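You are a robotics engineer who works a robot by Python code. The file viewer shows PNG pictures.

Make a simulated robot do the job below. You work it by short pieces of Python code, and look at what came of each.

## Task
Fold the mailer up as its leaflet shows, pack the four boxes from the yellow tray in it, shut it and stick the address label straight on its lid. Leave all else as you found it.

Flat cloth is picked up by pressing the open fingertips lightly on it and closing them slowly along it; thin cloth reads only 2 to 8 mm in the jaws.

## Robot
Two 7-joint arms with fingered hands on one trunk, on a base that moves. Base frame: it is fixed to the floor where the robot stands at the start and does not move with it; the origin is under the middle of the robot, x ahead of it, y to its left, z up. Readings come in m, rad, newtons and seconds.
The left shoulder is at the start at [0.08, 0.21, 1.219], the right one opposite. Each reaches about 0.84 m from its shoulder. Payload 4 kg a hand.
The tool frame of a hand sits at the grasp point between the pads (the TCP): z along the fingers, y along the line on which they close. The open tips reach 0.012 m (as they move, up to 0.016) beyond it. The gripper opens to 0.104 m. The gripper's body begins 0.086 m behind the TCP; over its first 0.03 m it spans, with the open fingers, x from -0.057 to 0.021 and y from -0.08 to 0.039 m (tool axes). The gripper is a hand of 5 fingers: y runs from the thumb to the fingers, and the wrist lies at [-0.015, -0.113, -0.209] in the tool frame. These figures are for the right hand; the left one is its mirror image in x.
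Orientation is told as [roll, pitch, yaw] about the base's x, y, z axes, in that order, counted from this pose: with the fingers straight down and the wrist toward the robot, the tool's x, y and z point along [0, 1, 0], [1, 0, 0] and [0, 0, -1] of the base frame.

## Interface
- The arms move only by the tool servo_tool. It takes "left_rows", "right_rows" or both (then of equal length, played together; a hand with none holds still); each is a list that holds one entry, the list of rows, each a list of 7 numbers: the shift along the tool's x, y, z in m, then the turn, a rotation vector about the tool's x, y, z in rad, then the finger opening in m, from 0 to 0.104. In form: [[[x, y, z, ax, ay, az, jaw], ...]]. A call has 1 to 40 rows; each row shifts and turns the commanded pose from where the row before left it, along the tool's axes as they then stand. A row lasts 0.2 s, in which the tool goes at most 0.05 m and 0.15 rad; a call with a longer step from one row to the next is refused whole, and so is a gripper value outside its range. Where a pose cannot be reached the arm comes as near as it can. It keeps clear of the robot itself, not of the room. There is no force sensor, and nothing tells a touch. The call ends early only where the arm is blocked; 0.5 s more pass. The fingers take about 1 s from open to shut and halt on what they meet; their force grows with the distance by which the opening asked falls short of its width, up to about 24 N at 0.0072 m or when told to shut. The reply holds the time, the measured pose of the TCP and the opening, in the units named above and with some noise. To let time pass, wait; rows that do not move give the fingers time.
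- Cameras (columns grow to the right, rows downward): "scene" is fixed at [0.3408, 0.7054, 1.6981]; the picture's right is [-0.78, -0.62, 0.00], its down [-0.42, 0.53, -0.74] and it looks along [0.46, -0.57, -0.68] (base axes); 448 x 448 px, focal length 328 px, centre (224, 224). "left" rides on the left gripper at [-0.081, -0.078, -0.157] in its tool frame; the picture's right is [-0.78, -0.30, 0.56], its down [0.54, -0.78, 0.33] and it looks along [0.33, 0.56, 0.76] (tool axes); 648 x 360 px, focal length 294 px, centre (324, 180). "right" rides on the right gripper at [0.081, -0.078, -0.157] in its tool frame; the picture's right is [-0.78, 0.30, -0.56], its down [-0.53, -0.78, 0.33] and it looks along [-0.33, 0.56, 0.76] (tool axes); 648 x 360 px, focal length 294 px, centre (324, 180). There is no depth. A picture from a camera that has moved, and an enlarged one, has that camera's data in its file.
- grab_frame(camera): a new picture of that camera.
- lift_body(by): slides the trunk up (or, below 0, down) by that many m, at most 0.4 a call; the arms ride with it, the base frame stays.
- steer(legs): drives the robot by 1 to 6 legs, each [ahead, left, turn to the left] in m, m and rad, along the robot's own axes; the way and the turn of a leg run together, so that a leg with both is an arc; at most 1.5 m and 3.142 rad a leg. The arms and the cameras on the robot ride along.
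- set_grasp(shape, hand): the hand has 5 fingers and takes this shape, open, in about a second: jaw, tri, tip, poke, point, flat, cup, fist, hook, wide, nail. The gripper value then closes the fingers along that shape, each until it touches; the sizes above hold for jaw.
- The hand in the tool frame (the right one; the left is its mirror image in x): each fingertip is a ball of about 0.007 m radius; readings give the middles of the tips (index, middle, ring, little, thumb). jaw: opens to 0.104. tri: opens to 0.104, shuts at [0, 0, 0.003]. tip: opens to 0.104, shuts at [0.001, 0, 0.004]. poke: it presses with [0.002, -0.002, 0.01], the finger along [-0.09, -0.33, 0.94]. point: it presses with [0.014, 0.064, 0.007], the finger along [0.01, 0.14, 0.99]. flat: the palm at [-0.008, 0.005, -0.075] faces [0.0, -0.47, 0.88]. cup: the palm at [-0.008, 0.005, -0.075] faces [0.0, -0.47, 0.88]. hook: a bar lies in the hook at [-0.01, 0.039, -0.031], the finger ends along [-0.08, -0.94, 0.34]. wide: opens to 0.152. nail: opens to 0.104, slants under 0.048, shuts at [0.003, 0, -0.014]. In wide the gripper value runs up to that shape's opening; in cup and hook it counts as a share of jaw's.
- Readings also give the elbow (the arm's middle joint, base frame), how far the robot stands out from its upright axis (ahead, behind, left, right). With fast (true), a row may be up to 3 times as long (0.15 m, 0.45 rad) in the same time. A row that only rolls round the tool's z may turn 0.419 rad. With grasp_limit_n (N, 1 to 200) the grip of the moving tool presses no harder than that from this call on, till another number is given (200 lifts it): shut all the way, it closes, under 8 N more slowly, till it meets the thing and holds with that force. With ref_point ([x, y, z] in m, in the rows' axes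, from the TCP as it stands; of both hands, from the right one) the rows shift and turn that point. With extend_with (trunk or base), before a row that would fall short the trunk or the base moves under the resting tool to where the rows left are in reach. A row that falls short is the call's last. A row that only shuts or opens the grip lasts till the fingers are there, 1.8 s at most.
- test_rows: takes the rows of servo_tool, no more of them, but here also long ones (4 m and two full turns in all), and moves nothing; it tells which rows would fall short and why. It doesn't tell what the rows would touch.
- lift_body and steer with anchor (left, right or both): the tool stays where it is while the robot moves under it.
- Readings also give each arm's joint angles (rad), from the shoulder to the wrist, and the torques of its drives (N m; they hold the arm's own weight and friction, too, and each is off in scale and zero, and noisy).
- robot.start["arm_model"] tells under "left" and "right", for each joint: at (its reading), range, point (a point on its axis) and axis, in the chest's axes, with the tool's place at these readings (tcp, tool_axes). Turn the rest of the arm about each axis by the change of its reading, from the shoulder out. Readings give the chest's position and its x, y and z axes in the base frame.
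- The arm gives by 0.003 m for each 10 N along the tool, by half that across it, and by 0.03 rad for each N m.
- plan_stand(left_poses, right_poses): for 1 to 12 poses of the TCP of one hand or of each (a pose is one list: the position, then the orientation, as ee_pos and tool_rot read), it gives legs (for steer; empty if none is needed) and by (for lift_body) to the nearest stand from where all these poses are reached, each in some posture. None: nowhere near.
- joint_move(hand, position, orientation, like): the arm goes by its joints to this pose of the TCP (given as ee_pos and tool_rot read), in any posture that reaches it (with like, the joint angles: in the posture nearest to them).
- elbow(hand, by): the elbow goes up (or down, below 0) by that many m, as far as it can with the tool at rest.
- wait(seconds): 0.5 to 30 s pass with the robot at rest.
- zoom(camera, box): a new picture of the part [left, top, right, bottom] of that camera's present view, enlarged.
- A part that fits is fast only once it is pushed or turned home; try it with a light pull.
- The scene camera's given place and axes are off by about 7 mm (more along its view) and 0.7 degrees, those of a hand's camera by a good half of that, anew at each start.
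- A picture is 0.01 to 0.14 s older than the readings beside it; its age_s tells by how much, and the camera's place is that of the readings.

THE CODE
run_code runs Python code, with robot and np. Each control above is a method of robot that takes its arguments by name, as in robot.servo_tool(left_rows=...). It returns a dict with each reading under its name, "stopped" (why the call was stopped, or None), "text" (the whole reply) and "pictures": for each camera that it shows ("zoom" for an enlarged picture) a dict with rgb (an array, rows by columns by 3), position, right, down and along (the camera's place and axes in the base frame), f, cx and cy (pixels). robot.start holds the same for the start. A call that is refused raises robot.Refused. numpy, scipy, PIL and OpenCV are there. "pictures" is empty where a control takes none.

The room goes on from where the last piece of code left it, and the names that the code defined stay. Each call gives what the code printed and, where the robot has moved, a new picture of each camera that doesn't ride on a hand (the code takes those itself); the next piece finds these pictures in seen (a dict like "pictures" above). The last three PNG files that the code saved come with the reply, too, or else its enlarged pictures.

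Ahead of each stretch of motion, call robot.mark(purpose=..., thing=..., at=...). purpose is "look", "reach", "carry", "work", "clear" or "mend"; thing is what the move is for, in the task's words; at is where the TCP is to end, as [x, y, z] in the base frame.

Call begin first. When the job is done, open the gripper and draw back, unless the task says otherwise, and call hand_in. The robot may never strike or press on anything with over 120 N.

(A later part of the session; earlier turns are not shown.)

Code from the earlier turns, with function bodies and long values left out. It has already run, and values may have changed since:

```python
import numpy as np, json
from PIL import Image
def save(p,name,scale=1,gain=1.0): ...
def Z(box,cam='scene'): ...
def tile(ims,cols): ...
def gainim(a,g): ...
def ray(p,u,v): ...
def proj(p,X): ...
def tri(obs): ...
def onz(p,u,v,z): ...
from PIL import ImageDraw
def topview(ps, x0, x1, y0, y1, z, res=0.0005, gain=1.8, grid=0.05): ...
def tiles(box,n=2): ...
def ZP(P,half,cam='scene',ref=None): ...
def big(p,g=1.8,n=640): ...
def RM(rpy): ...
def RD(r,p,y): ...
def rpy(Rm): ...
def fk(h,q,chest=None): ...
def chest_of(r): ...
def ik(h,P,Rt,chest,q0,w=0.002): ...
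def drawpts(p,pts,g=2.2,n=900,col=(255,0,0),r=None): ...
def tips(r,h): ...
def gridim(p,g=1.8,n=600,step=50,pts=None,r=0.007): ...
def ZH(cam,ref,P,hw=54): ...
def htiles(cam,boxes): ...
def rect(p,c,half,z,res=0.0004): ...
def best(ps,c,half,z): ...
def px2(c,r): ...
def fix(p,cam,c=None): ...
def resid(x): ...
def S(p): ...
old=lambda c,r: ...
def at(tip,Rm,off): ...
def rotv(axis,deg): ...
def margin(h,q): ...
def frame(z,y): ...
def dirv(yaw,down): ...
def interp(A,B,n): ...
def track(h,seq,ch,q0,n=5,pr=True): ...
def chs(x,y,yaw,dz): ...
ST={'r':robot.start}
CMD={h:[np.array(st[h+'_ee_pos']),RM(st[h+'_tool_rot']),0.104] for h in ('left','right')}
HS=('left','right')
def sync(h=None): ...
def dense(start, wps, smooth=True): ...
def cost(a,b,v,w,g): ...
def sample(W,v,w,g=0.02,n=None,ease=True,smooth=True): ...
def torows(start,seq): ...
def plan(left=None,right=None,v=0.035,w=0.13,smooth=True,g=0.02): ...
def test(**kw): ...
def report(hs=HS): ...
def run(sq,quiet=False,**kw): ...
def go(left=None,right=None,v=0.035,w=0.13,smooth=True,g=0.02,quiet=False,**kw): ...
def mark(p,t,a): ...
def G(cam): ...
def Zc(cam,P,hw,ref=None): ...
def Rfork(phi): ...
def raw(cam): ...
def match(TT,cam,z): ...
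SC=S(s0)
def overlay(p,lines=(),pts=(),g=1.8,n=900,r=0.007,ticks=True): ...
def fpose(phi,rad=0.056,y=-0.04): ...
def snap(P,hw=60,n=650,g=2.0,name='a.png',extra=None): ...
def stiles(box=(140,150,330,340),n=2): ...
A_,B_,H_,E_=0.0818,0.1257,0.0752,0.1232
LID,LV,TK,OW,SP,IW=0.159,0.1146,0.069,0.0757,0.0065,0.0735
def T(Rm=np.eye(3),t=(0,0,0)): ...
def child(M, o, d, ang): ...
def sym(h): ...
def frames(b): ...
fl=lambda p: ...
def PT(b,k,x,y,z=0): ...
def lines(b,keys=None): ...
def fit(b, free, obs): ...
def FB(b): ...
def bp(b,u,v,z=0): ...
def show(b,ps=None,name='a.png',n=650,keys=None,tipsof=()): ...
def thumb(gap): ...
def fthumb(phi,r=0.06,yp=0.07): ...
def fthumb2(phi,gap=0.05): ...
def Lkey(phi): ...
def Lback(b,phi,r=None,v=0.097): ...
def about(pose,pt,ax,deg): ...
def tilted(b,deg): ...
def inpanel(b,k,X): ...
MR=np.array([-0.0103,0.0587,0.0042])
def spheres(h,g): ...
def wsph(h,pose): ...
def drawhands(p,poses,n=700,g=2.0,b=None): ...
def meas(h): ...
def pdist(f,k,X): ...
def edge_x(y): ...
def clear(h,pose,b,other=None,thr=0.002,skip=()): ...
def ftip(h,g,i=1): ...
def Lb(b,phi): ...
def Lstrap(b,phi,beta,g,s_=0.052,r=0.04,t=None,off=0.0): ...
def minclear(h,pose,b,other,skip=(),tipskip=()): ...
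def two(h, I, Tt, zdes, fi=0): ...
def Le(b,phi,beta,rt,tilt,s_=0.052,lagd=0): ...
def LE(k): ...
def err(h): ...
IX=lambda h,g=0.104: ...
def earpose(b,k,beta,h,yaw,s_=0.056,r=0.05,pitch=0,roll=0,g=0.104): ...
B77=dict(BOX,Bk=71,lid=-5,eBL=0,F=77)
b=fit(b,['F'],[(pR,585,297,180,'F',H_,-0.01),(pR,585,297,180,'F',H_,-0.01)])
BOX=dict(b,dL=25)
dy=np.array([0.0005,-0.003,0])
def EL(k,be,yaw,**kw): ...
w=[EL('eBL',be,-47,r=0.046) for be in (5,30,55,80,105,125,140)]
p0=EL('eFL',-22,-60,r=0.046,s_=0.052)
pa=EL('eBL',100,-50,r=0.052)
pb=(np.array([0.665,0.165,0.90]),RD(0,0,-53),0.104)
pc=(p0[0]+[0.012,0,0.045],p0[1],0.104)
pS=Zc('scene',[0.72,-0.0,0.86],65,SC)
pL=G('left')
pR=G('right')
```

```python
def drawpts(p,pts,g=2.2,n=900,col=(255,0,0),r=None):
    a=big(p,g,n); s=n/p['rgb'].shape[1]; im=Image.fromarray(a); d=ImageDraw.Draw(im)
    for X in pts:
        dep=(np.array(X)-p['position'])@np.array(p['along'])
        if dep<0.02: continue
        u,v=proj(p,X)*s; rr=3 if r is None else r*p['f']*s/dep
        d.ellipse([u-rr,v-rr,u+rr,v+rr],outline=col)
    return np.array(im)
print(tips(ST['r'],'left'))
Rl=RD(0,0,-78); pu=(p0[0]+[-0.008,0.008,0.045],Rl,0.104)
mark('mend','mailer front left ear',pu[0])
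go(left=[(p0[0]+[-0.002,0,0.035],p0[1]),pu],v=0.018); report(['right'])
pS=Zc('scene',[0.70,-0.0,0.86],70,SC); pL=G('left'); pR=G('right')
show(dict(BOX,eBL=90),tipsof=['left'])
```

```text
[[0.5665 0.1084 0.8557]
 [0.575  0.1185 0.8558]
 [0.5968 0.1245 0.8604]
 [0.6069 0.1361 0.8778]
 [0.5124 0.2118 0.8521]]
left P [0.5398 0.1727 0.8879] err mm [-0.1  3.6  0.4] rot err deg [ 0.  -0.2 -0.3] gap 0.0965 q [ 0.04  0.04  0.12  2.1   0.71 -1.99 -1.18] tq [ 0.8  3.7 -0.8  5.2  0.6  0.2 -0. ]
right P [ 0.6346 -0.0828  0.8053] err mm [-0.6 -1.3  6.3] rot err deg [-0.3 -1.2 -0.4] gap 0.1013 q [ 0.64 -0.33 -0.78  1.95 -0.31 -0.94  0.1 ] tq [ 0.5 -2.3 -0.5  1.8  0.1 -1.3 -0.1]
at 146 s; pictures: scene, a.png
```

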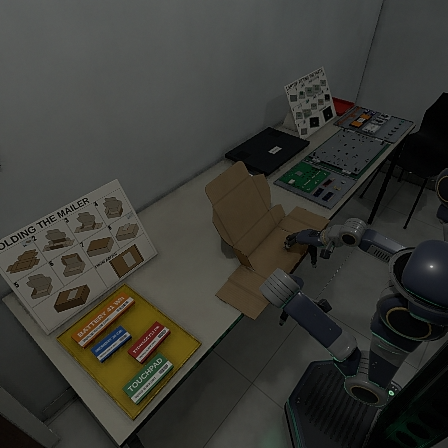

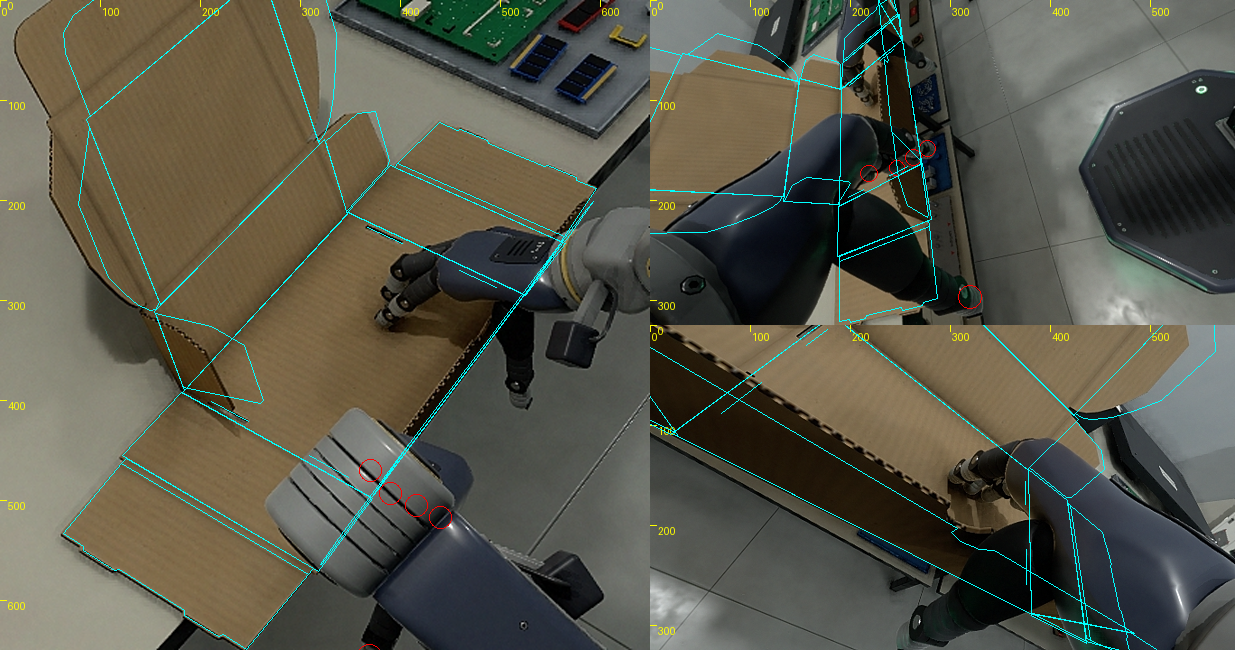

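```python
b=fit(dict(BOX,eBL=70),['x','y','yaw','Bk','lid','eBL'],[(pS,650,440,123,'iR',IW,0.0758),(pS,650,62,535,'iL',IW,-0.0758),(pS,650,246,646,'iL',IW,0.0758),(pS,650,370,110,'eBR',0.0772,0.057),(pS,650,50,118,'lid',LID,LV),(pS,650,234,408,'eBL',0.075,-0.004),(pS,650,207,353,'eBL',0.0772,-0.057),(pS,650,147,312,'Bk',H_,E_),(pR,585,425,88,'lid',0.002,-LV)])
BOX=b
def earpose(b,k,beta,h,yaw,s_=0.056,r=0.05,pitch=0,roll=0,g=0.104,gap=0.0):
    # the fingertips (any of the three) just touch the ear's outer face
    sg=-1 if k in('eBL','eFR') else 1; M=frames(dict(b,**{k:beta}))[k]
    Rm=rotv([0,0,1],b['yaw'])@RD(roll,pitch,yaw); P=at((M@np.array([s_,sg*r,-0.0085,1]))[:3],Rm,IX(h,g))
    f={k:M}; sp=[(c,rr) for n,c,rr in wsph(h,(P,Rm,g)) if n[0] in 'imrl' and n[1:] in('tip','dip')]
    Lc=np.array([(np.linalg.inv(M)@np.r_[c,1])[:3] for c,rr in sp]); over=[(l[2]+rr+0.001) for l,(c,rr) in zip(Lc,sp) if -0.01<l[0]<0.085 and abs(l[1])<0.074]
    return P-M[:3,2]*(max(over)+gap),Rm,g
EF=[(0,-62,0.012),(8,-62,0),(30,-60,0),(55,-55,0),(80,-50,0),(105,-47,0),(125,-45,0),(142,-45,0)]
for be,yw,gp in EF:
    p=EL('eFL',be,yw,r=0.046,s_=0.05,gap=gp); print(be,p[0],clear('left',p,dict(BOX,eFL=be),meas('right')))
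p0=EL('eFL',0,-62,r=0.046,s_=0.05,gap=0.012)
test(left=[(p0[0]+[0,0,0.04],p0[1])]+[EL('eFL',be,yw,r=0.046,s_=0.05,gap=gp) for be,yw,gp in EF])
```

```text
{'x': 0.6997, 'y': -0.0545, 'yaw': 1.8754, 'Bk': 59.5037, 'lid': -5.2666, 'eBL': 70.9092} res mm [1.4 2.8 0.6 0.2 2.  2.5 0.9 3.  3.5]
0 [0.5063 0.1644 0.8314] 
8 [0.528  0.1727 0.8369] eFL:ldip 2
30 [0.5713 0.1757 0.8482] eFL:rdip -2
55 [0.6017 0.1567 0.8567] eFL:idip -3
80 [0.613  0.1346 0.8605] eFL:idip -3
105 [0.6154 0.1074 0.8615] eFL:idip -3
125 [0.6093 0.0868 0.8602] eFL:itip -2
142 [0.6015 0.0741 0.8581] eFL:itip -2
12 rows; every row is in reach
left fingertips at the last pose, as now bent (base frame): [[0.637, 0.035, 0.855], [0.651, 0.045, 0.854], [0.662, 0.058, 0.857], [0.67, 0.071, 0.876], [0.557, 0.119, 0.857]]
at 149 s; pictures: scene
```

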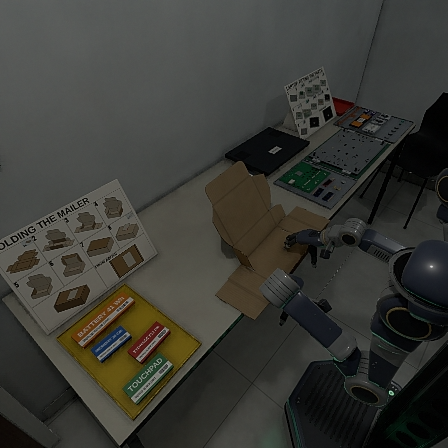

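```python
w=[EL('eFL',be,yw,r=0.046,s_=0.05,gap=gp) for be,yw,gp in EF]
mark('work','mailer front left ear',w[-1][0])
go(left=[(p0[0]+[0.004,0.002,0.04],p0[1])]+w,v=0.017)
report(['right'])
pS=Zc('scene',[0.70,-0.0,0.86],70,SC); pL=G('left'); pR=G('right')
show(dict(BOX,eFL=135),tipsof=['left'])
```

```text
left P [0.5999 0.0778 0.859 ] err mm [-1.6  3.7  0.9] rot err deg [ 0.1 -0.2 -0.3] gap 0.0962 q [-0.25  0.   -0.11  2.02  0.24 -1.42 -0.37] tq [ 1.2  4.  -0.5  5.7  0.4  0.7 -0.2]
right P [ 0.6347 -0.0828  0.8055] err mm [-0.5 -1.3  6.5] rot err deg [-0.3 -1.3 -0.3] gap 0.0969 q [ 0.64 -0.34 -0.78  1.95 -0.32 -0.93  0.1 ] tq [ 0.5 -3.1 -0.2  1.6  0.  -1.2 -0. ]
at 154 s; pictures: scene, a.png
```

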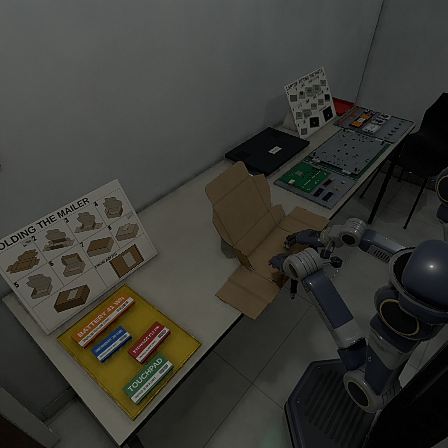

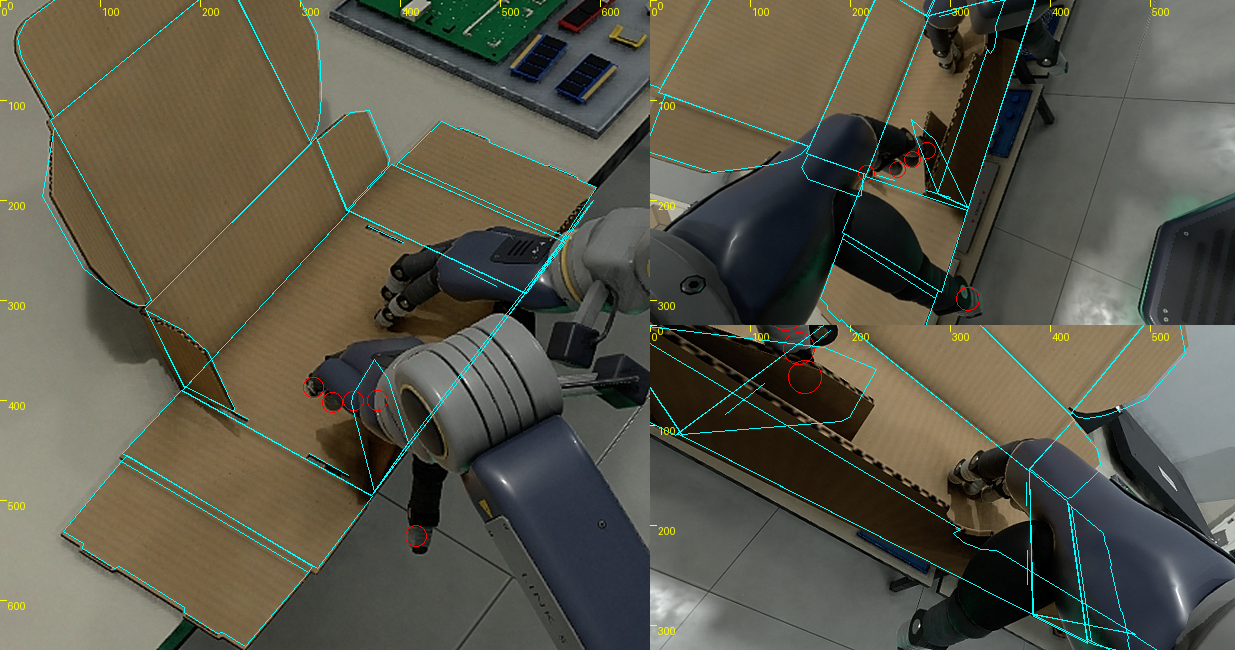

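```python
BOX.update(F=84,eFL=72)
def sidefork(b,h,th,gap=0.012,u=-0.058,r=0.103,yaw=12,pit=-58,al=0,lag=0):
    sg=1 if h=='left' else -1; s_='L' if sg>0 else 'R'
    M=frames(dict(b,**{'o'+s_:th,'s'+s_:al/2,'i'+s_:al/2}))['i'+s_]
    P=(M@np.array([r-OW-SP,-sg*u,0,1]))[:3]
    Rm=rotv([0,0,1],b['yaw']-sg*yaw*th/90)@rotv([1,0,0],sg*(th+al-lag))@RD(0,pit,-sg*6)
    return P,Rm,gap
def sb(b,s_,th,al=0): return dict(b,**{'o'+s_:th,'s'+s_:al/2,'i'+s_:al/2})
S1=[(0,0),(15,3),(35,6),(55,9),(75,12),(92,16),(98,20)]
pre=sidefork(BOX,'left',0,0.03,u=-0.105)
print(pre[0],clear('left',pre,BOX,meas('right')))
for th,al in S1:
    p=sidefork(BOX,'left',th,al=al,lag=th*0.15); print(th,p[0],clear('left',p,dict(sb(BOX,'L',th,al),eFL=max(72,th),eBL=max(72,th)),meas('right')))
out=[EL('eFL',112,-47,r=0.052,s_=0.05),(np.array([0.60,0.15,0.895]),RD(0,-12,-35),0.08),(np.array([0.565,0.175,0.86]),RD(0,-42,-15),0.04),pre]
for p in out: print(p[0],clear('left',p,BOX,meas('right')))
test(left=out+[sidefork(BOX,'left',th,al=al,lag=th*0.15) for th,al in S1])
```

```text
[0.5872 0.1706 0.801 ] 
0 [0.6342 0.1722 0.801 ] iL:mtip 1
15 [0.6343 0.1683 0.8289] iL:mtip 0
35 [0.6349 0.152  0.8621] iL:mtip 0
55 [0.6358 0.125  0.8873] iL:rtip 0
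75 [0.6369 0.0909 0.9013] iL:rtip -1
92 [0.6379 0.059  0.9028] iL:rtip -2, HAND:palm2 -21
98 [0.6383 0.0469 0.9005] F:ipip 2, iL:rtip -3, HAND:palm2 -32
[0.6218 0.1013 0.8615] 
[0.6   0.15  0.895] 
[0.565 0.175 0.86 ] 
[0.5872 0.1706 0.801 ] 
28 rows; every row is in reach
left fingertips at the last pose, as now bent (base frame): [[0.66, -0.001, 0.879], [0.662, -0.004, 0.896], [0.659, -0.009, 0.912], [0.641, -0.018, 0.927], [0.616, 0.106, 0.915]]
at 156 s; pictures: scene
```

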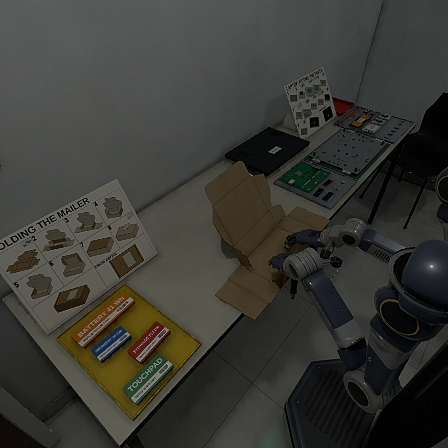

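```python
S1=[(0,0),(15,3),(35,6),(55,9),(75,12),(88,15),(95,17)]
W1=[sidefork(BOX,'left',th,gap=0.014+th*0.00006,al=al,lag=th*0.2,yaw=38,r=0.106) for th,al in S1]
for p,(th,al) in zip(W1,S1): print(th,p[0],clear('left',p,dict(sb(BOX,'L',th,al),eFL=max(72,th),eBL=max(72,th)),meas('right')))
dyv=np.array([0.0005,-0.003,0]); pre=(pre[0]+dyv+[0,0.003,0],pre[1],0.03)
mark('reach','mailer left side wall',pre[0])
go(left=out[:3]+[pre],v=0.025)
pS=Zc('scene',[0.68,0.05,0.84],65,SC); pL=G('left'); pR=G('right')
show(BOX,tipsof=['left'])
```

```text
0 [0.6341 0.1752 0.801 ] iL:mtip 2
15 [0.6342 0.1711 0.8298] iL:mtip 2
35 [0.6348 0.1543 0.864 ] 
55 [0.6357 0.1263 0.89  ] 
75 [0.6369 0.0911 0.9043] iL:ltip 1
88 [0.6377 0.0659 0.9063] iL:ltip -3
95 [0.6381 0.0522 0.9048] iL:ltip -6, HAND:lmcp -8
left P [0.586  0.174  0.8016] err mm [-1.7  3.4  0.6] rot err deg [-0.  -0.3 -0.1] gap 0.0307 q [-0.9  -0.59  0.04  1.51  0.97  1.03 -0.7 ] tq [ 1.7 -2.2  0.2  6.4 -0.8  0.9 -0.1]
at 160 s; pictures: scene, a.png
```

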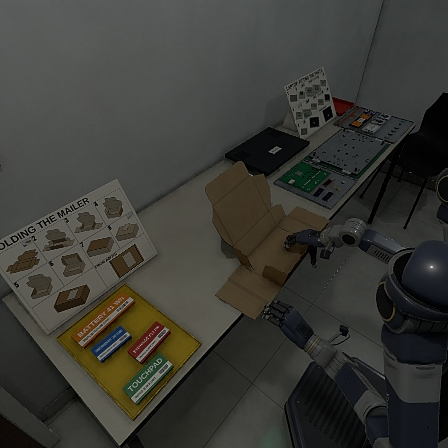

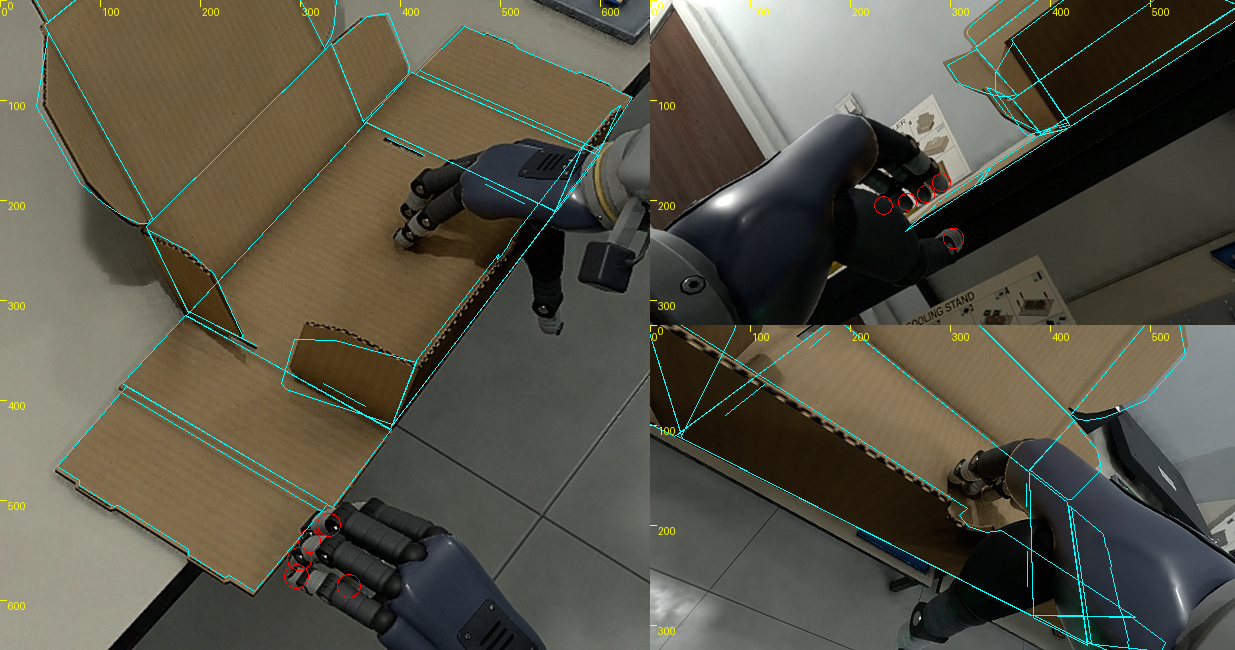

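```python
BOX.update(F=82,eFL=80)
W1=[(p[0]+dyv,p[1],p[2]) for p in W1]
mark('work','mailer left side wall',W1[5][0])
go(left=[(W1[0][0]+[0,0.002,-0.001],W1[0][1],0.018)]+W1[1:4],v=0.016,w=0.12); report(['right'])
if np.linalg.norm(err('left')+dyv)<0.006:
    go(left=W1[4:6],v=0.014,w=0.12); report(['right'])
pS=Zc('scene',[0.68,0.03,0.86],70,SC); pL=G('left'); pR=G('right')
show(dict(sb(BOX,'L',88,15),eFL=90,eBL=90),tipsof=['left'])
```

```text
left P [0.6345 0.1275 0.8898] err mm [-1.7  4.2 -0.2] rot err deg [ 0.1 -0.2 -0.2] gap 0.0171 q [-0.93 -0.62  0.33  1.92  0.66  0.24 -1.38] tq [ 0.6 -0.3  0.4  7.7 -0.3  1.3  0. ]
right P [ 0.635  -0.083   0.8054] err mm [-0.2 -1.5  6.4] rot err deg [-0.5 -1.3 -0.5] gap 0.0959 q [ 0.67 -0.34 -0.8   1.95 -0.32 -0.94  0.09] tq [ 0.2 -2.9 -0.9  1.7  0.1 -1.5 -0. ]
left P [0.6361 0.0675 0.9057] err mm [-2.1  4.6 -0.6] rot err deg [ 0.  -0.2 -0. ] gap 0.0194 q [-1.07 -0.52  0.38  1.92  0.35  0.04 -1.65] tq [ 0.5 -0.2  0.3  7.8 -0.   1.3  0. ]
right P [ 0.6345 -0.0829  0.8057] err mm [-0.7 -1.4  6.7] rot err deg [-0.6 -1.4 -0.4] gap 0.0969 q [ 0.67 -0.34 -0.8   1.95 -0.32 -0.93  0.09] tq [ 0.4 -2.8 -0.6  1.5  0.1 -1.3 -0. ]
at 167 s; pictures: scene, a.png
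```

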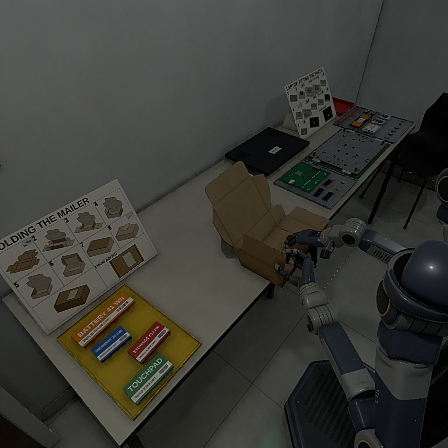

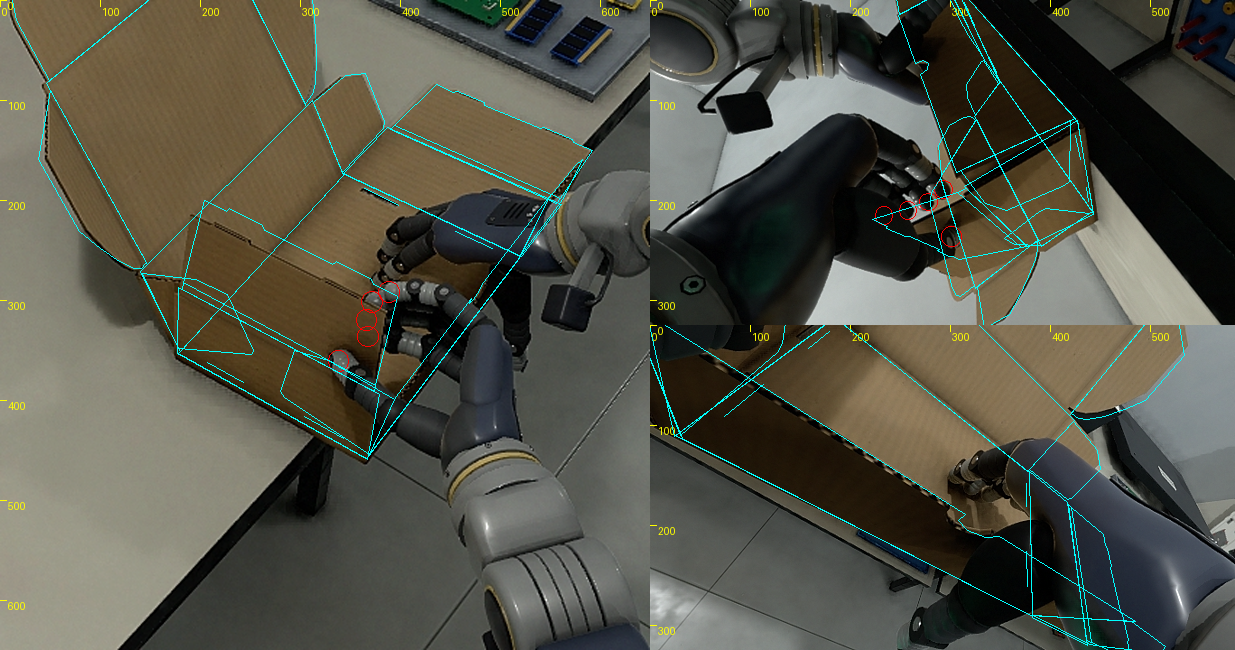

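```python
def SF(th,al,**kw):
    p=sidefork(BOX,'left',th,al=al,lag=th*0.2,yaw=40,r=0.106,**kw); return p[0]+dyv,p[1],p[2]
p=SF(99,16,gap=0.02); print(clear('left',p,dict(sb(BOX,'L',95,16),eFL=95,eBL=95),meas('right')))
go(left=[p],v=0.008,w=0.1)
ex=[SF(75,10,gap=0.022),SF(52,5,gap=0.034),SF(50,4,gap=0.04,u=-0.112)]
mark('clear','mailer left side wall',ex[-1][0])
go(left=ex,v=0.02)
pS=Zc('scene',[0.68,0.03,0.86],70,SC); pL=G('left'); pR=G('right')
show(dict(sb(BOX,'L',45,4)),tipsof=['left'])
```

```text
iL:ttip -2, HAND:lmcp -13
left P [0.6369 0.0482 0.9041] err mm [-2.   5.8  0.5] rot err deg [ 0.1 -0.5 -0.3] gap 0.0201 q [-1.33 -0.54  0.53  1.88  0.28  0.05 -1.67] tq [-0.  -0.2  0.2  7.5 -0.1  1.3  0. ]
left P [0.5785 0.1338 0.8839] err mm [-3.4  2.7  0.5] rot err deg [ 0.2 -0.1 -0.3] gap 0.0389 q [-0.94 -0.79  0.18  1.95  0.75  0.47 -1.32] tq [ 0.8 -2.6  0.6  6.8 -0.4  1.   0. ]
at 174 s; pictures: scene, a.png
```

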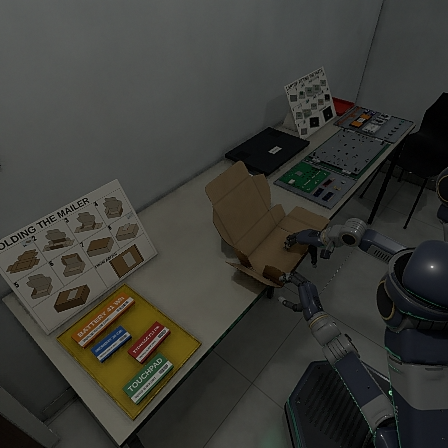

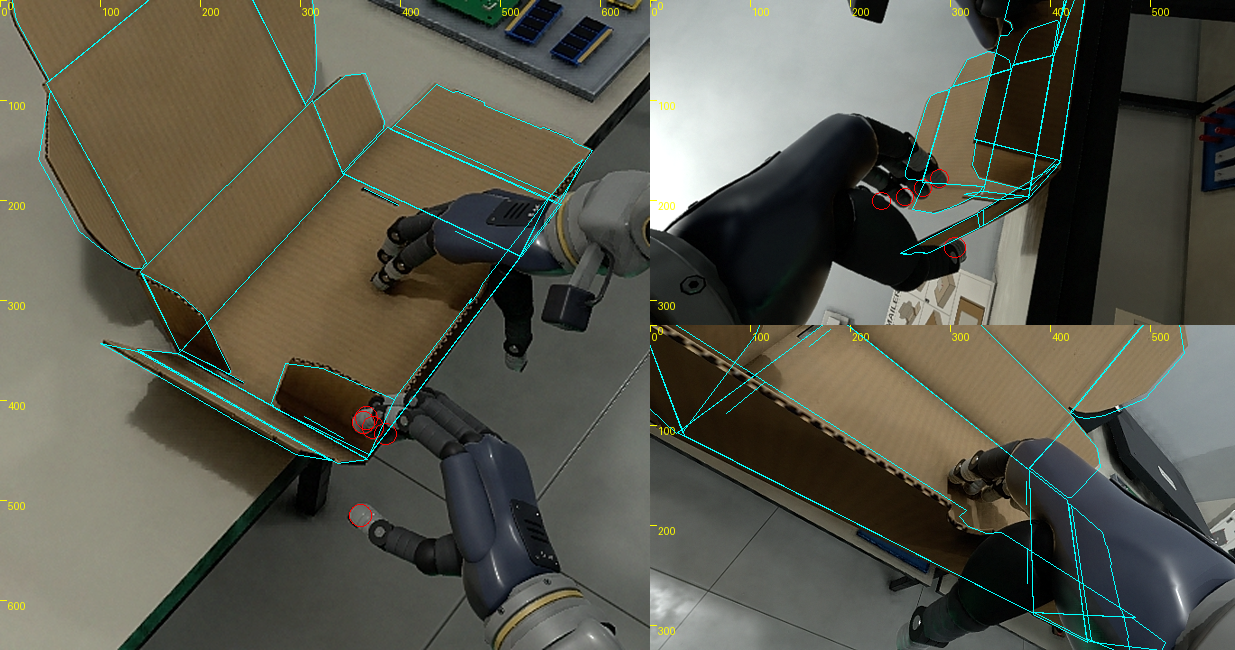

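```python
BOX=dict(sb(BOX,'L',45,4),dL=28,F=80)
def checkplan(sq,b,thr=0.001,skipL=(),skipR=(),step=1):
    n=len(list(sq.values())[0]); bad=[]
    for i in range(0,n,step):
        pose={h:(sq[h][i] if h in sq else meas(h)) for h in HS}
        for h in sq:
            c=clear(h,pose[h],b,pose['left' if h=='right' else 'right'],thr=thr,skip=skipL if h=='left' else skipR)
            if c: bad.append('%d %s %s'%(i,h[0],c))
    print(n,'rows',' | '.join(bad)); return bad
ML=MR*[-1,1,1]
RHl=RD(0,-6,2); Pl=at(bp(BOX,0.008,0.045,0.008),RHl,ML)+dyv
dyr=np.array([0.002,0.0005,0])
def ER(k,be,yaw,**kw): p=earpose(BOX,k,be,'right',yaw,**kw); return p[0]+dyr,p[1],p[2]
r0=ER('eBR',0,47,r=0.046,s_=0.056,gap=0.008)
rw=[(CMD['right'][0]+[0,-0.01,0.05],CMD['right'][1]),([0.65,-0.17,0.895],RD(0,-3,22)),([0.75,-0.285,0.88],r0[1]),(r0[0]+[0.004,-0.035,0.004],r0[1]),r0]
lw=[([0.565,0.12,0.905],RD(25,-35,-22),0.07),([0.60,0.05,0.895],RD(0,-10,0),0.104),(Pl+[0,0,0.045],RHl),(Pl+[0,0,0.005],RHl),(Pl+[0,0,-0.008],RHl)]
sq=plan(left=lw,right=rw,v=0.03); checkplan(sq,BOX,skipL=['base'],skipR=['base'])
for be in (5,30,55,80,105,125,140):
    p=ER('eBR',be,47,r=0.046); print(be,p[0],clear('right',p,dict(BOX,eBR=be),(Pl,RHl,0.104)))
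test(left=lw,right=rw,v=0.03)
```

```text
18 rows 13 r eBR:itip -0 | 15 l F:tmid -3 | 16 l F:tmid -9 | 17 l table:mtip -6, F:tmid -7
5 [ 0.7881 -0.279   0.8384] eBR:imid -1
30 [ 0.7668 -0.2794  0.8509] eBR:idip 1
55 [ 0.7464 -0.2683  0.8628] eBR:idip 1
80 [ 0.7318 -0.2469  0.8709] eBR:idip -0
105 [ 0.7274 -0.2196  0.873 ] eBR:idip -1
125 [ 0.7321 -0.1981  0.8698] eBR:itip -1
140 [ 0.7383 -0.1863  0.866 ] eBR:mtip -2
18 rows; every row is in reach
left fingertips at the last pose, as now bent (base frame): [[0.673, -0.025, 0.798], [0.673, -0.008, 0.798], [0.672, 0.008, 0.802], [0.672, 0.023, 0.814], [0.618, -0.021, 0.793]]
right fingertips at the last pose, as now bent (base frame): [[0.83, -0.23, 0.83], [0.842, -0.241, 0.829], [0.855, -0.251, 0.832], [0.864, -0.265, 0.85], [0.755, -0.323, 0.831]]
at 174 s; pictures: scene
```

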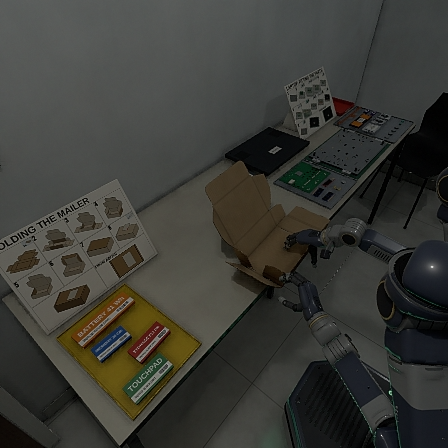

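```python
Pl=at(bp(BOX,0.0,0.045,0.008),RHl,ML)+dyv
rw=[(CMD['right'][0]+[0,-0.01,0.05],CMD['right'][1]),([0.65,-0.17,0.895],RD(0,-3,22)),([0.76,-0.298,0.88],r0[1]),(r0[0]+[0.006,-0.042,0.004],r0[1]),r0]
lw=[([0.565,0.12,0.905],RD(25,-35,-22),0.07),([0.60,0.05,0.895],RD(0,-10,0),0.104),(Pl+[0,0,0.045],RHl),(Pl+[0,0,0.005],RHl),(Pl+[0,0,-0.007],RHl)]
sq=plan(left=lw,right=rw,v=0.028); bad=checkplan(sq,BOX,skipL=['base'],skipR=['base'],thr=-0.003)
mark('reach','mailer back right ear',r0[0])
run(sq)
pS=Zc('scene',[0.72,-0.08,0.86],70,SC); pL=G('left'); pR=G('right')
show(BOX,tipsof=['right'])
```

```text
18 rows 17 l table:mtip -5
left P [ 0.6392 -0.0225  0.8058] err mm [-1.1  2.4  5.8] rot err deg [ 0.5 -1.8 -0.4] gap 0.0969 q [ 1.22 -0.5  -1.76  1.57  2.2   1.   -2.49] tq [ 1.7 -3.9 -0.6  1.4  0.2  0.1 -0.1]
right P [ 0.7955 -0.279   0.8308] err mm [-3.5 -1.6 -1.2] rot err deg [ 0.1  0.2 -0.4] gap 0.1016 q [ 0.69  0.77 -0.52  0.98  0.93 -1.39 -1.13] tq [-0.  13.5  1.1  4.   0.6  0.2 -0.1]
at 178 s; pictures: scene, a.png
```

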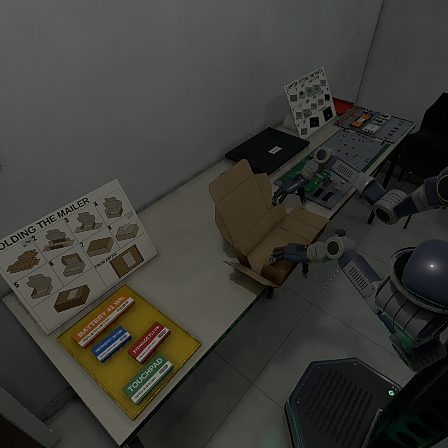

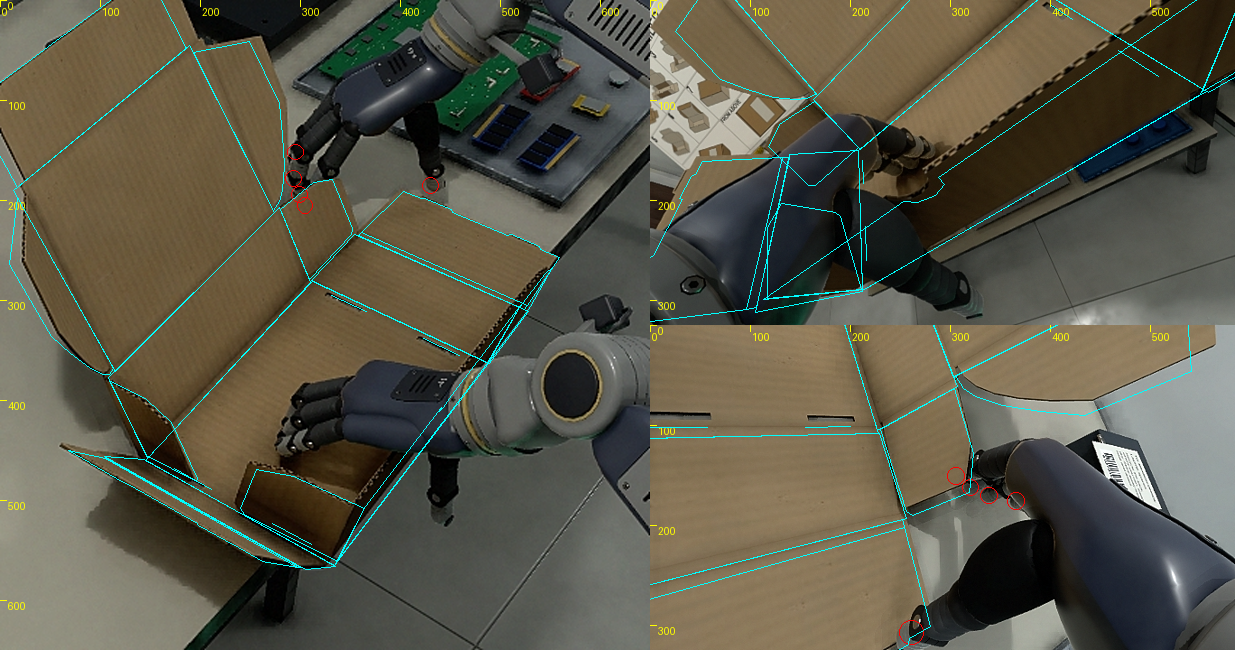

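```python
print(ST['r']['left_elbow'],ST['r']['right_elbow'])
BOX.update(y=-0.053,Bk=60.5,lid=-2); dyr=np.array([0.003,0.001,0.001])
w=[ER('eBR',be,47,r=0.046) for be in (5,30,55,80,105,125,143)]
mark('work','mailer back right ear',w[-1][0])
go(right=w,v=0.015); report(['left'])
pS=Zc('scene',[0.72,-0.08,0.86],70,SC); pL=G('left'); pR=G('right')
show(dict(BOX,eBR=140),tipsof=['right'])
EFR=[(0,62,0.012),(8,62,0),(30,60,0),(55,55,0),(80,50,0),(105,47,0),(125,45,0),(142,45,0)]
p0=ER('eFR',0,62,r=0.046,s_=0.05,gap=0.012)
rw=[ER('eBR',105,50,r=0.052),([0.665,-0.27,0.905],RD(0,0,55)),(p0[0]+[0.008,0,0.06],p0[1]),p0]
sq=plan(right=rw,v=0.028); bad=checkplan(sq,dict(BOX,eBR=72),skipR=['eBR'])
for be,yw,gp in EFR:
    p=ER('eFR',be,yw,r=0.046,s_=0.05,gap=gp); print(be,p[0],clear('right',p,dict(BOX,eBR=72,eFR=be),meas('left')))
test(right=rw+[ER('eFR',be,yw,r=0.046,s_=0.05,gap=gp) for be,yw,gp in EFR])
```

```text
[0.2344, 0.1236, 0.9496] [0.4438, -0.3004, 0.9909]
right P [ 0.737  -0.1834  0.8676] err mm [-2.2 -0.8  1.5] rot err deg [ 0.   0.1 -0.4] gap 0.1028 q [ 0.7   0.55 -0.61  1.49  0.81 -1.5  -0.82] tq [-0.3 10.4  0.8  4.   0.5  1.   0. ]
left P [ 0.6397 -0.0225  0.8058] err mm [-0.6  2.4  5.8] rot err deg [ 0.4 -2.1 -0.4] gap 0.0978 q [ 1.22 -0.5  -1.76  1.57  2.2   1.   -2.48] tq [ 1.7 -4.1 -0.5  1.5  0.5  0.5 -0.2]
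14 rows 
0 [ 0.5274 -0.286   0.8383] 
8 [ 0.5499 -0.2926  0.8423] 
30 [ 0.5932 -0.2926  0.8502] eFR:rdip -1
55 [ 0.6224 -0.2714  0.8563] eFR:idip -3
80 [ 0.6321 -0.249   0.8589] eFR:idip -1
105 [ 0.6329 -0.2223  0.8597] eFR:idip -0
125 [ 0.6252 -0.2018  0.8587] eFR:itip 1
142 [ 0.6165 -0.1897  0.8573] eFR:itip 2
17 rows; every row is in reach
right fingertips at the last pose, as now bent (base frame): [[0.648, -0.144, 0.855], [0.661, -0.154, 0.854], [0.674, -0.164, 0.858], [0.683, -0.178, 0.876], [0.572, -0.232, 0.856]]
at 183 s; pictures: scene, a.png
```

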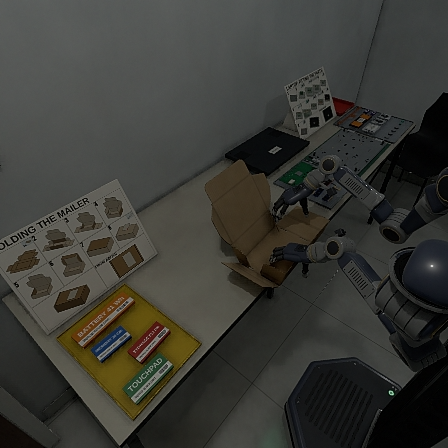

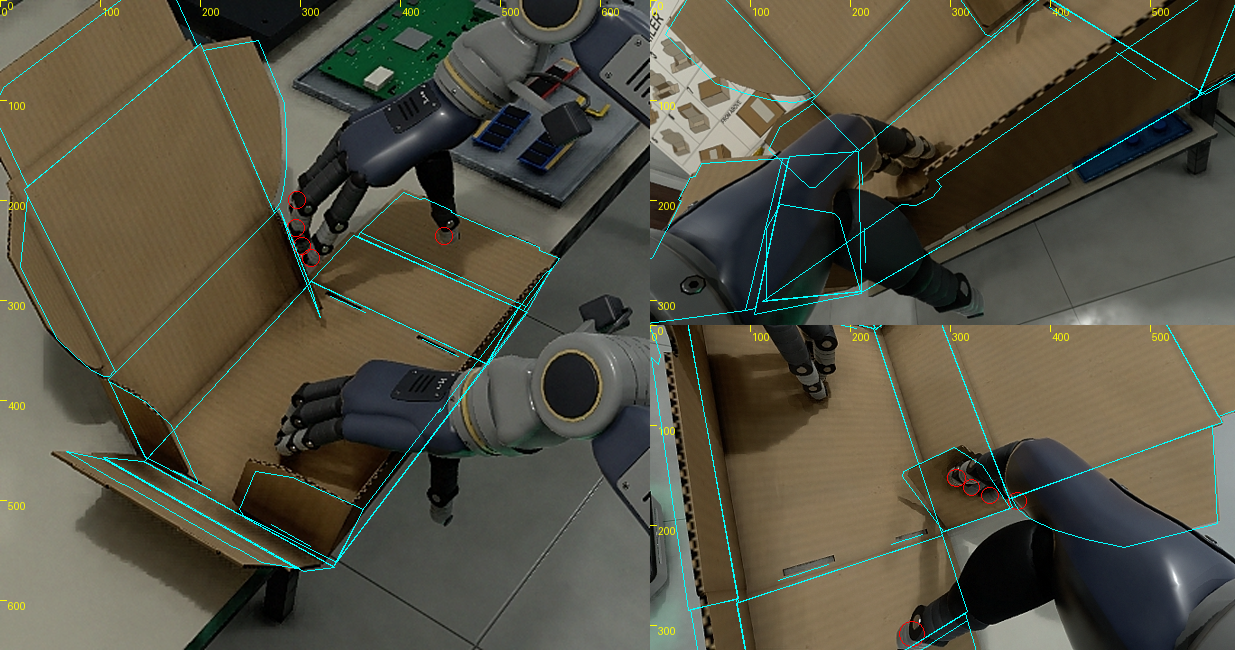

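```python
BOX.update(F=86,Bk=58,eBR=72,oL=42)
p0=ER('eFR',0,62,r=0.046,s_=0.05,gap=0.012)
rw=[ER('eBR',105,50,r=0.052),([0.665,-0.27,0.905],RD(0,0,55)),(p0[0]+[0.004,0,0.06],p0[1]),p0]
sq=plan(right=rw,v=0.028); bad=checkplan(sq,BOX,skipR=['eBR'])
assert not bad
mark('reach','mailer front right ear',p0[0]); run(sq)
assert np.linalg.norm(err('right')+dyr)<0.005
w=[ER('eFR',be,yw,r=0.046,s_=0.05,gap=gp) for be,yw,gp in EFR[1:]+[(148,45,0)]]
mark('work','mailer front right ear',w[-1][0])
go(right=w,v=0.016); report(['left'])
pS=Zc('scene',[0.70,-0.08,0.86],70,SC); pL=G('left'); pR=G('right')
show(dict(BOX,eFR=145),tipsof=['right'])
```

```text
14 rows 
right P [ 0.5346 -0.2844  0.8491] err mm [-3.4  1.2  2.2] rot err deg [ 0.1  0.3 -0.2] gap 0.1027 q [ 1.71  0.3  -1.03  1.81  0.97 -1.95 -1.43] tq [ 0.8  4.1  0.4  3.9  0.5  0.4 -0. ]
right P [ 0.6146 -0.1868  0.8532] err mm [-3.3 -0.8 -0.5] rot err deg [ 0.   0.4 -0.2] gap 0.1017 q [ 1.37  0.19 -1.07  1.91  0.74 -1.64 -0.91] tq [-0.2  3.5  0.2  3.9  0.7  0.5  0. ]
left P [ 0.6394 -0.0223  0.8048] err mm [-0.9  2.6  4.8] rot err deg [ 0.5 -2.1 -0.5] gap 0.0962 q [ 1.23 -0.5  -1.76  1.57  2.2   1.   -2.49] tq [ 1.1 -4.3 -0.7  1.5  0.4  0.7 -0.1]
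at 191 s; pictures: scene, a.png
```

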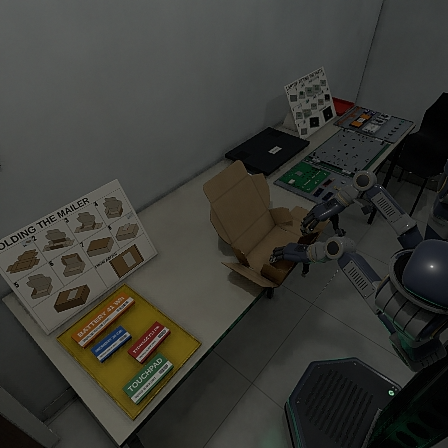

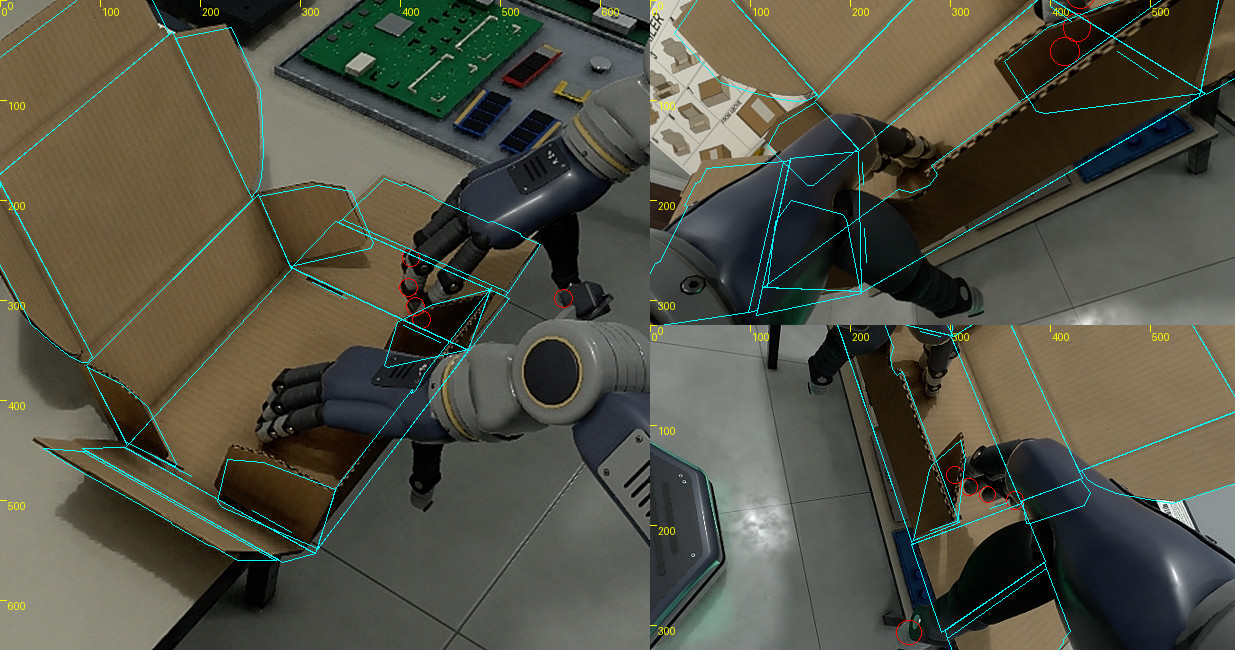

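```python
BOX.update(eFR=80,eBR=75)
def SFR(th,al,r=0.106,**kw):
    p=sidefork(BOX,'right',th,al=al,lag=th*0.2,yaw=40,r=r,**kw); return p[0]+dyr,p[1],p[2]
pre=SFR(0,0,r=0.066,gap=0.03,u=-0.107)
out=[ER('eFR',112,47,r=0.052,s_=0.05),(np.array([0.615,-0.26,0.895]),RD(0,-12,38),0.08),(np.array([0.575,-0.262,0.86]),RD(0,-42,18),0.04),pre]
sq=plan(right=out,v=0.025); bad=checkplan(sq,BOX,skipR=['eFR']); test(right=out,v=0.025)
assert not bad
mark('reach','mailer right side wall',pre[0]); run(sq)
pS=Zc('scene',[0.68,-0.12,0.84],60,SC); pL=G('left'); pR=G('right')
q=Zc('right',[0.63,-0.245,0.8],130,pR)
Image.fromarray(np.hstack([overlay(pS,lines(BOX),tips(ST['r'],'right'),n=500),overlay(q,lines(BOX,['oR','iR','sR','eFR'])+[[[edge_x(y),y,0.80] for y in (-0.35,-0.15)]],tips(ST['r'],'right'),n=900,g=2.2)])).save('a.png')
print(tips(ST['r'],'right'))
```

```text
14 rows 
14 rows; every row is in reach
right fingertips at the last pose, as now bent (base frame): [[0.628, -0.237, 0.844], [0.634, -0.253, 0.851], [0.633, -0.271, 0.854], [0.618, -0.288, 0.86], [0.568, -0.251, 0.752]]
right P [ 0.5983 -0.2458  0.8023] err mm [-3.7  1.3  0.3] rot err deg [-0.3  0.4 -0.4] gap 0.0302 q [ 1.58 -0.42 -0.24  1.45  1.6  -1.49 -2.11] tq [ 0.  -1.8 -1.   4.2  0.8 -0.9 -0. ]
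[[ 0.6121 -0.238   0.8185]
 [ 0.6147 -0.2542  0.819 ]
 [ 0.6147 -0.2712  0.8213]
 [ 0.6065 -0.2874  0.8306]
 [ 0.588  -0.2465  0.7813]]
at 198 s; pictures: scene, a.png
```

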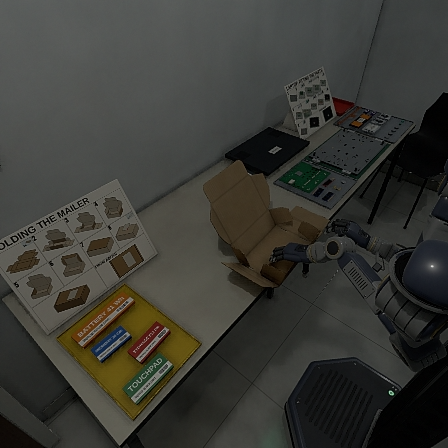

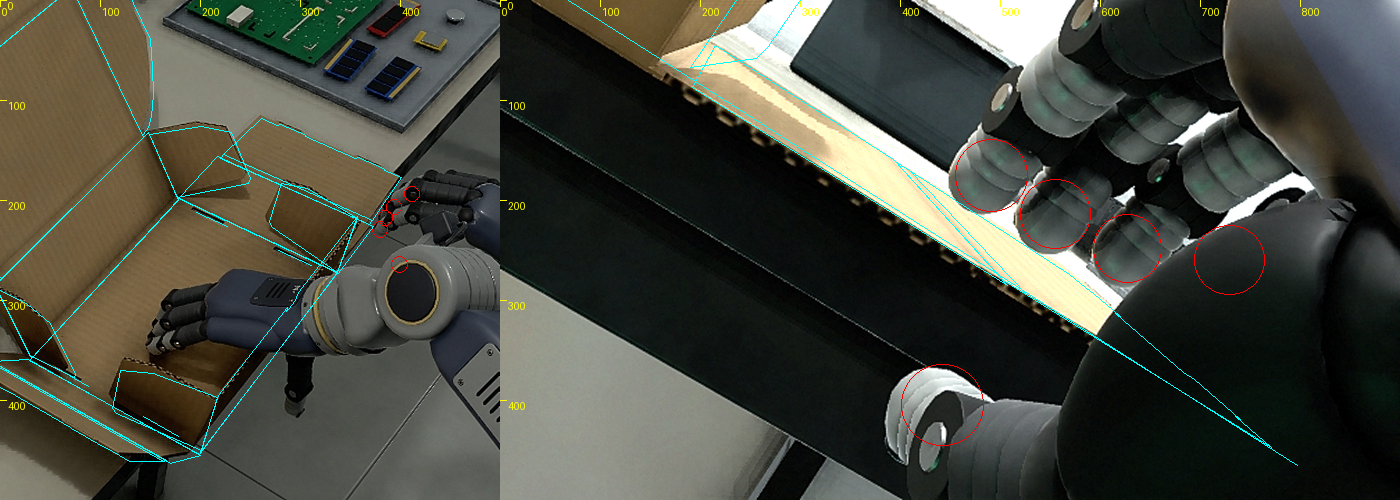

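```python
dyr=np.array([0.0035,-0.0005,0.0])
WR=[SFR(0,0,r=0.066,gap=0.02,u=-0.0665),SFR(8,0,r=0.07,gap=0.016,u=-0.0665),SFR(20,2,r=0.085,gap=0.016,u=-0.058),SFR(36,5,r=0.1,gap=0.016),SFR(55,9,gap=0.017),SFR(75,12,gap=0.018),SFR(90,15,gap=0.02),SFR(99,16,gap=0.02)]
for p,th,al in zip(WR,(0,8,20,36,55,75,90,97),(0,0,2,5,9,12,15,16)): print(th,p[0],clear('right',(p[0]-dyr,)+p[1:],dict(sb(BOX,'R',th,al),eFR=max(80,th),eBR=max(75,th)),meas('left')))
test(right=WR,v=0.014,w=0.12)
```

```text
0 [ 0.643  -0.2473  0.801 ] 
8 [ 0.6431 -0.2506  0.8107] table:ttip 1
20 [ 0.6519 -0.2608  0.8303] 
36 [ 0.6519 -0.2608  0.8612] 
55 [ 0.6512 -0.2382  0.89  ] 
75 [ 0.65   -0.2029  0.9043] iR:ltip 0
90 [ 0.6491 -0.174   0.9061] iR:ltip -4
97 [ 0.6485 -0.1572  0.9036] iR:ltip -2, HAND:lmcp -1
21 rows; right hand would fall short: row 19, 20, 21 (row 19: joint 7 at its end (1 is at the shoulder); short by 0.011 m and 0.105 rad; another posture of the arm reaches the last pose; with extend_with the robot looks for a place from which the rows are in reach)
right fingertips at the last pose, as now bent (base frame): [[0.644, -0.136, 0.895], [0.644, -0.134, 0.912], [0.64, -0.131, 0.929], [0.628, -0.13, 0.943], [0.653, -0.179, 0.907]]
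at 199 s; pictures: scene
```

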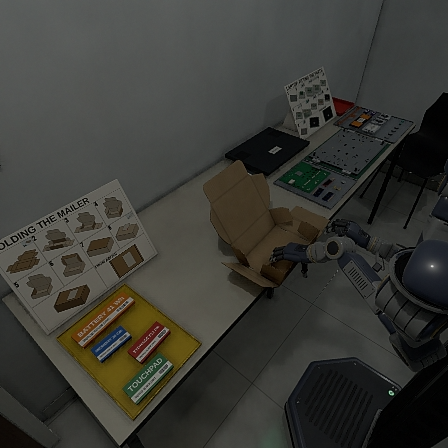

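```python
def SFT(th,al,r=0.106,gap=0.02,u=-0.066,lagf=0.42):
    P,Rm,_=sidefork(BOX,'right',th,al=al,lag=th*lagf,yaw=36,r=r,u=u)
    M=frames(sb(BOX,'R',th,al))['iR']; return at(P-M[:3,2]*0.009,Rm,ftip('right',gap,4))+dyr,Rm,gap
WR=[SFR(0,0,r=0.066,gap=0.02,u=-0.0665),SFR(8,0,r=0.07,gap=0.016,u=-0.0665),SFT(20,2,r=0.085,u=-0.066),SFT(36,5,r=0.1,gap=0.026,u=-0.063),SFT(55,9,gap=0.034,u=-0.06),SFT(75,12,gap=0.042,u=-0.058),SFT(88,15,gap=0.048,u=-0.058),SFT(96,16,gap=0.05,u=-0.058)]
for p,th,al in zip(WR,(0,8,20,36,55,75,88,96),(0,0,2,5,9,12,15,16)): print(th,p[0],clear('right',(p[0]-dyr,)+p[1:],dict(sb(BOX,'R',th,al),eFR=max(80,th),eBR=max(75,th)),meas('left')))
test(right=WR,v=0.014,w=0.12)
```

```text
0 [ 0.643  -0.2473  0.801 ] 
8 [ 0.6431 -0.2506  0.8107] table:ttip 1
20 [ 0.6506 -0.2583  0.8389] sR:ttip 0, iR:ttip 0
36 [ 0.6531 -0.255   0.8722] iR:tip_ -0
55 [ 0.653  -0.2268  0.9032] iR:ttip 0
75 [ 0.6494 -0.1853  0.918 ] iR:ttip -0
88 [ 0.6447 -0.1554  0.9189] iR:ttip 0, HAND:imcp -8
96 [ 0.6417 -0.1386  0.9161] iR:ttip 0, HAND:mmcp -15
21 rows; every row is in reach
right fingertips at the last pose, as now bent (base frame): [[0.638, -0.115, 0.915], [0.643, -0.118, 0.931], [0.643, -0.121, 0.948], [0.636, -0.124, 0.965], [0.644, -0.16, 0.911]]
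at 199 s; pictures: scene
```

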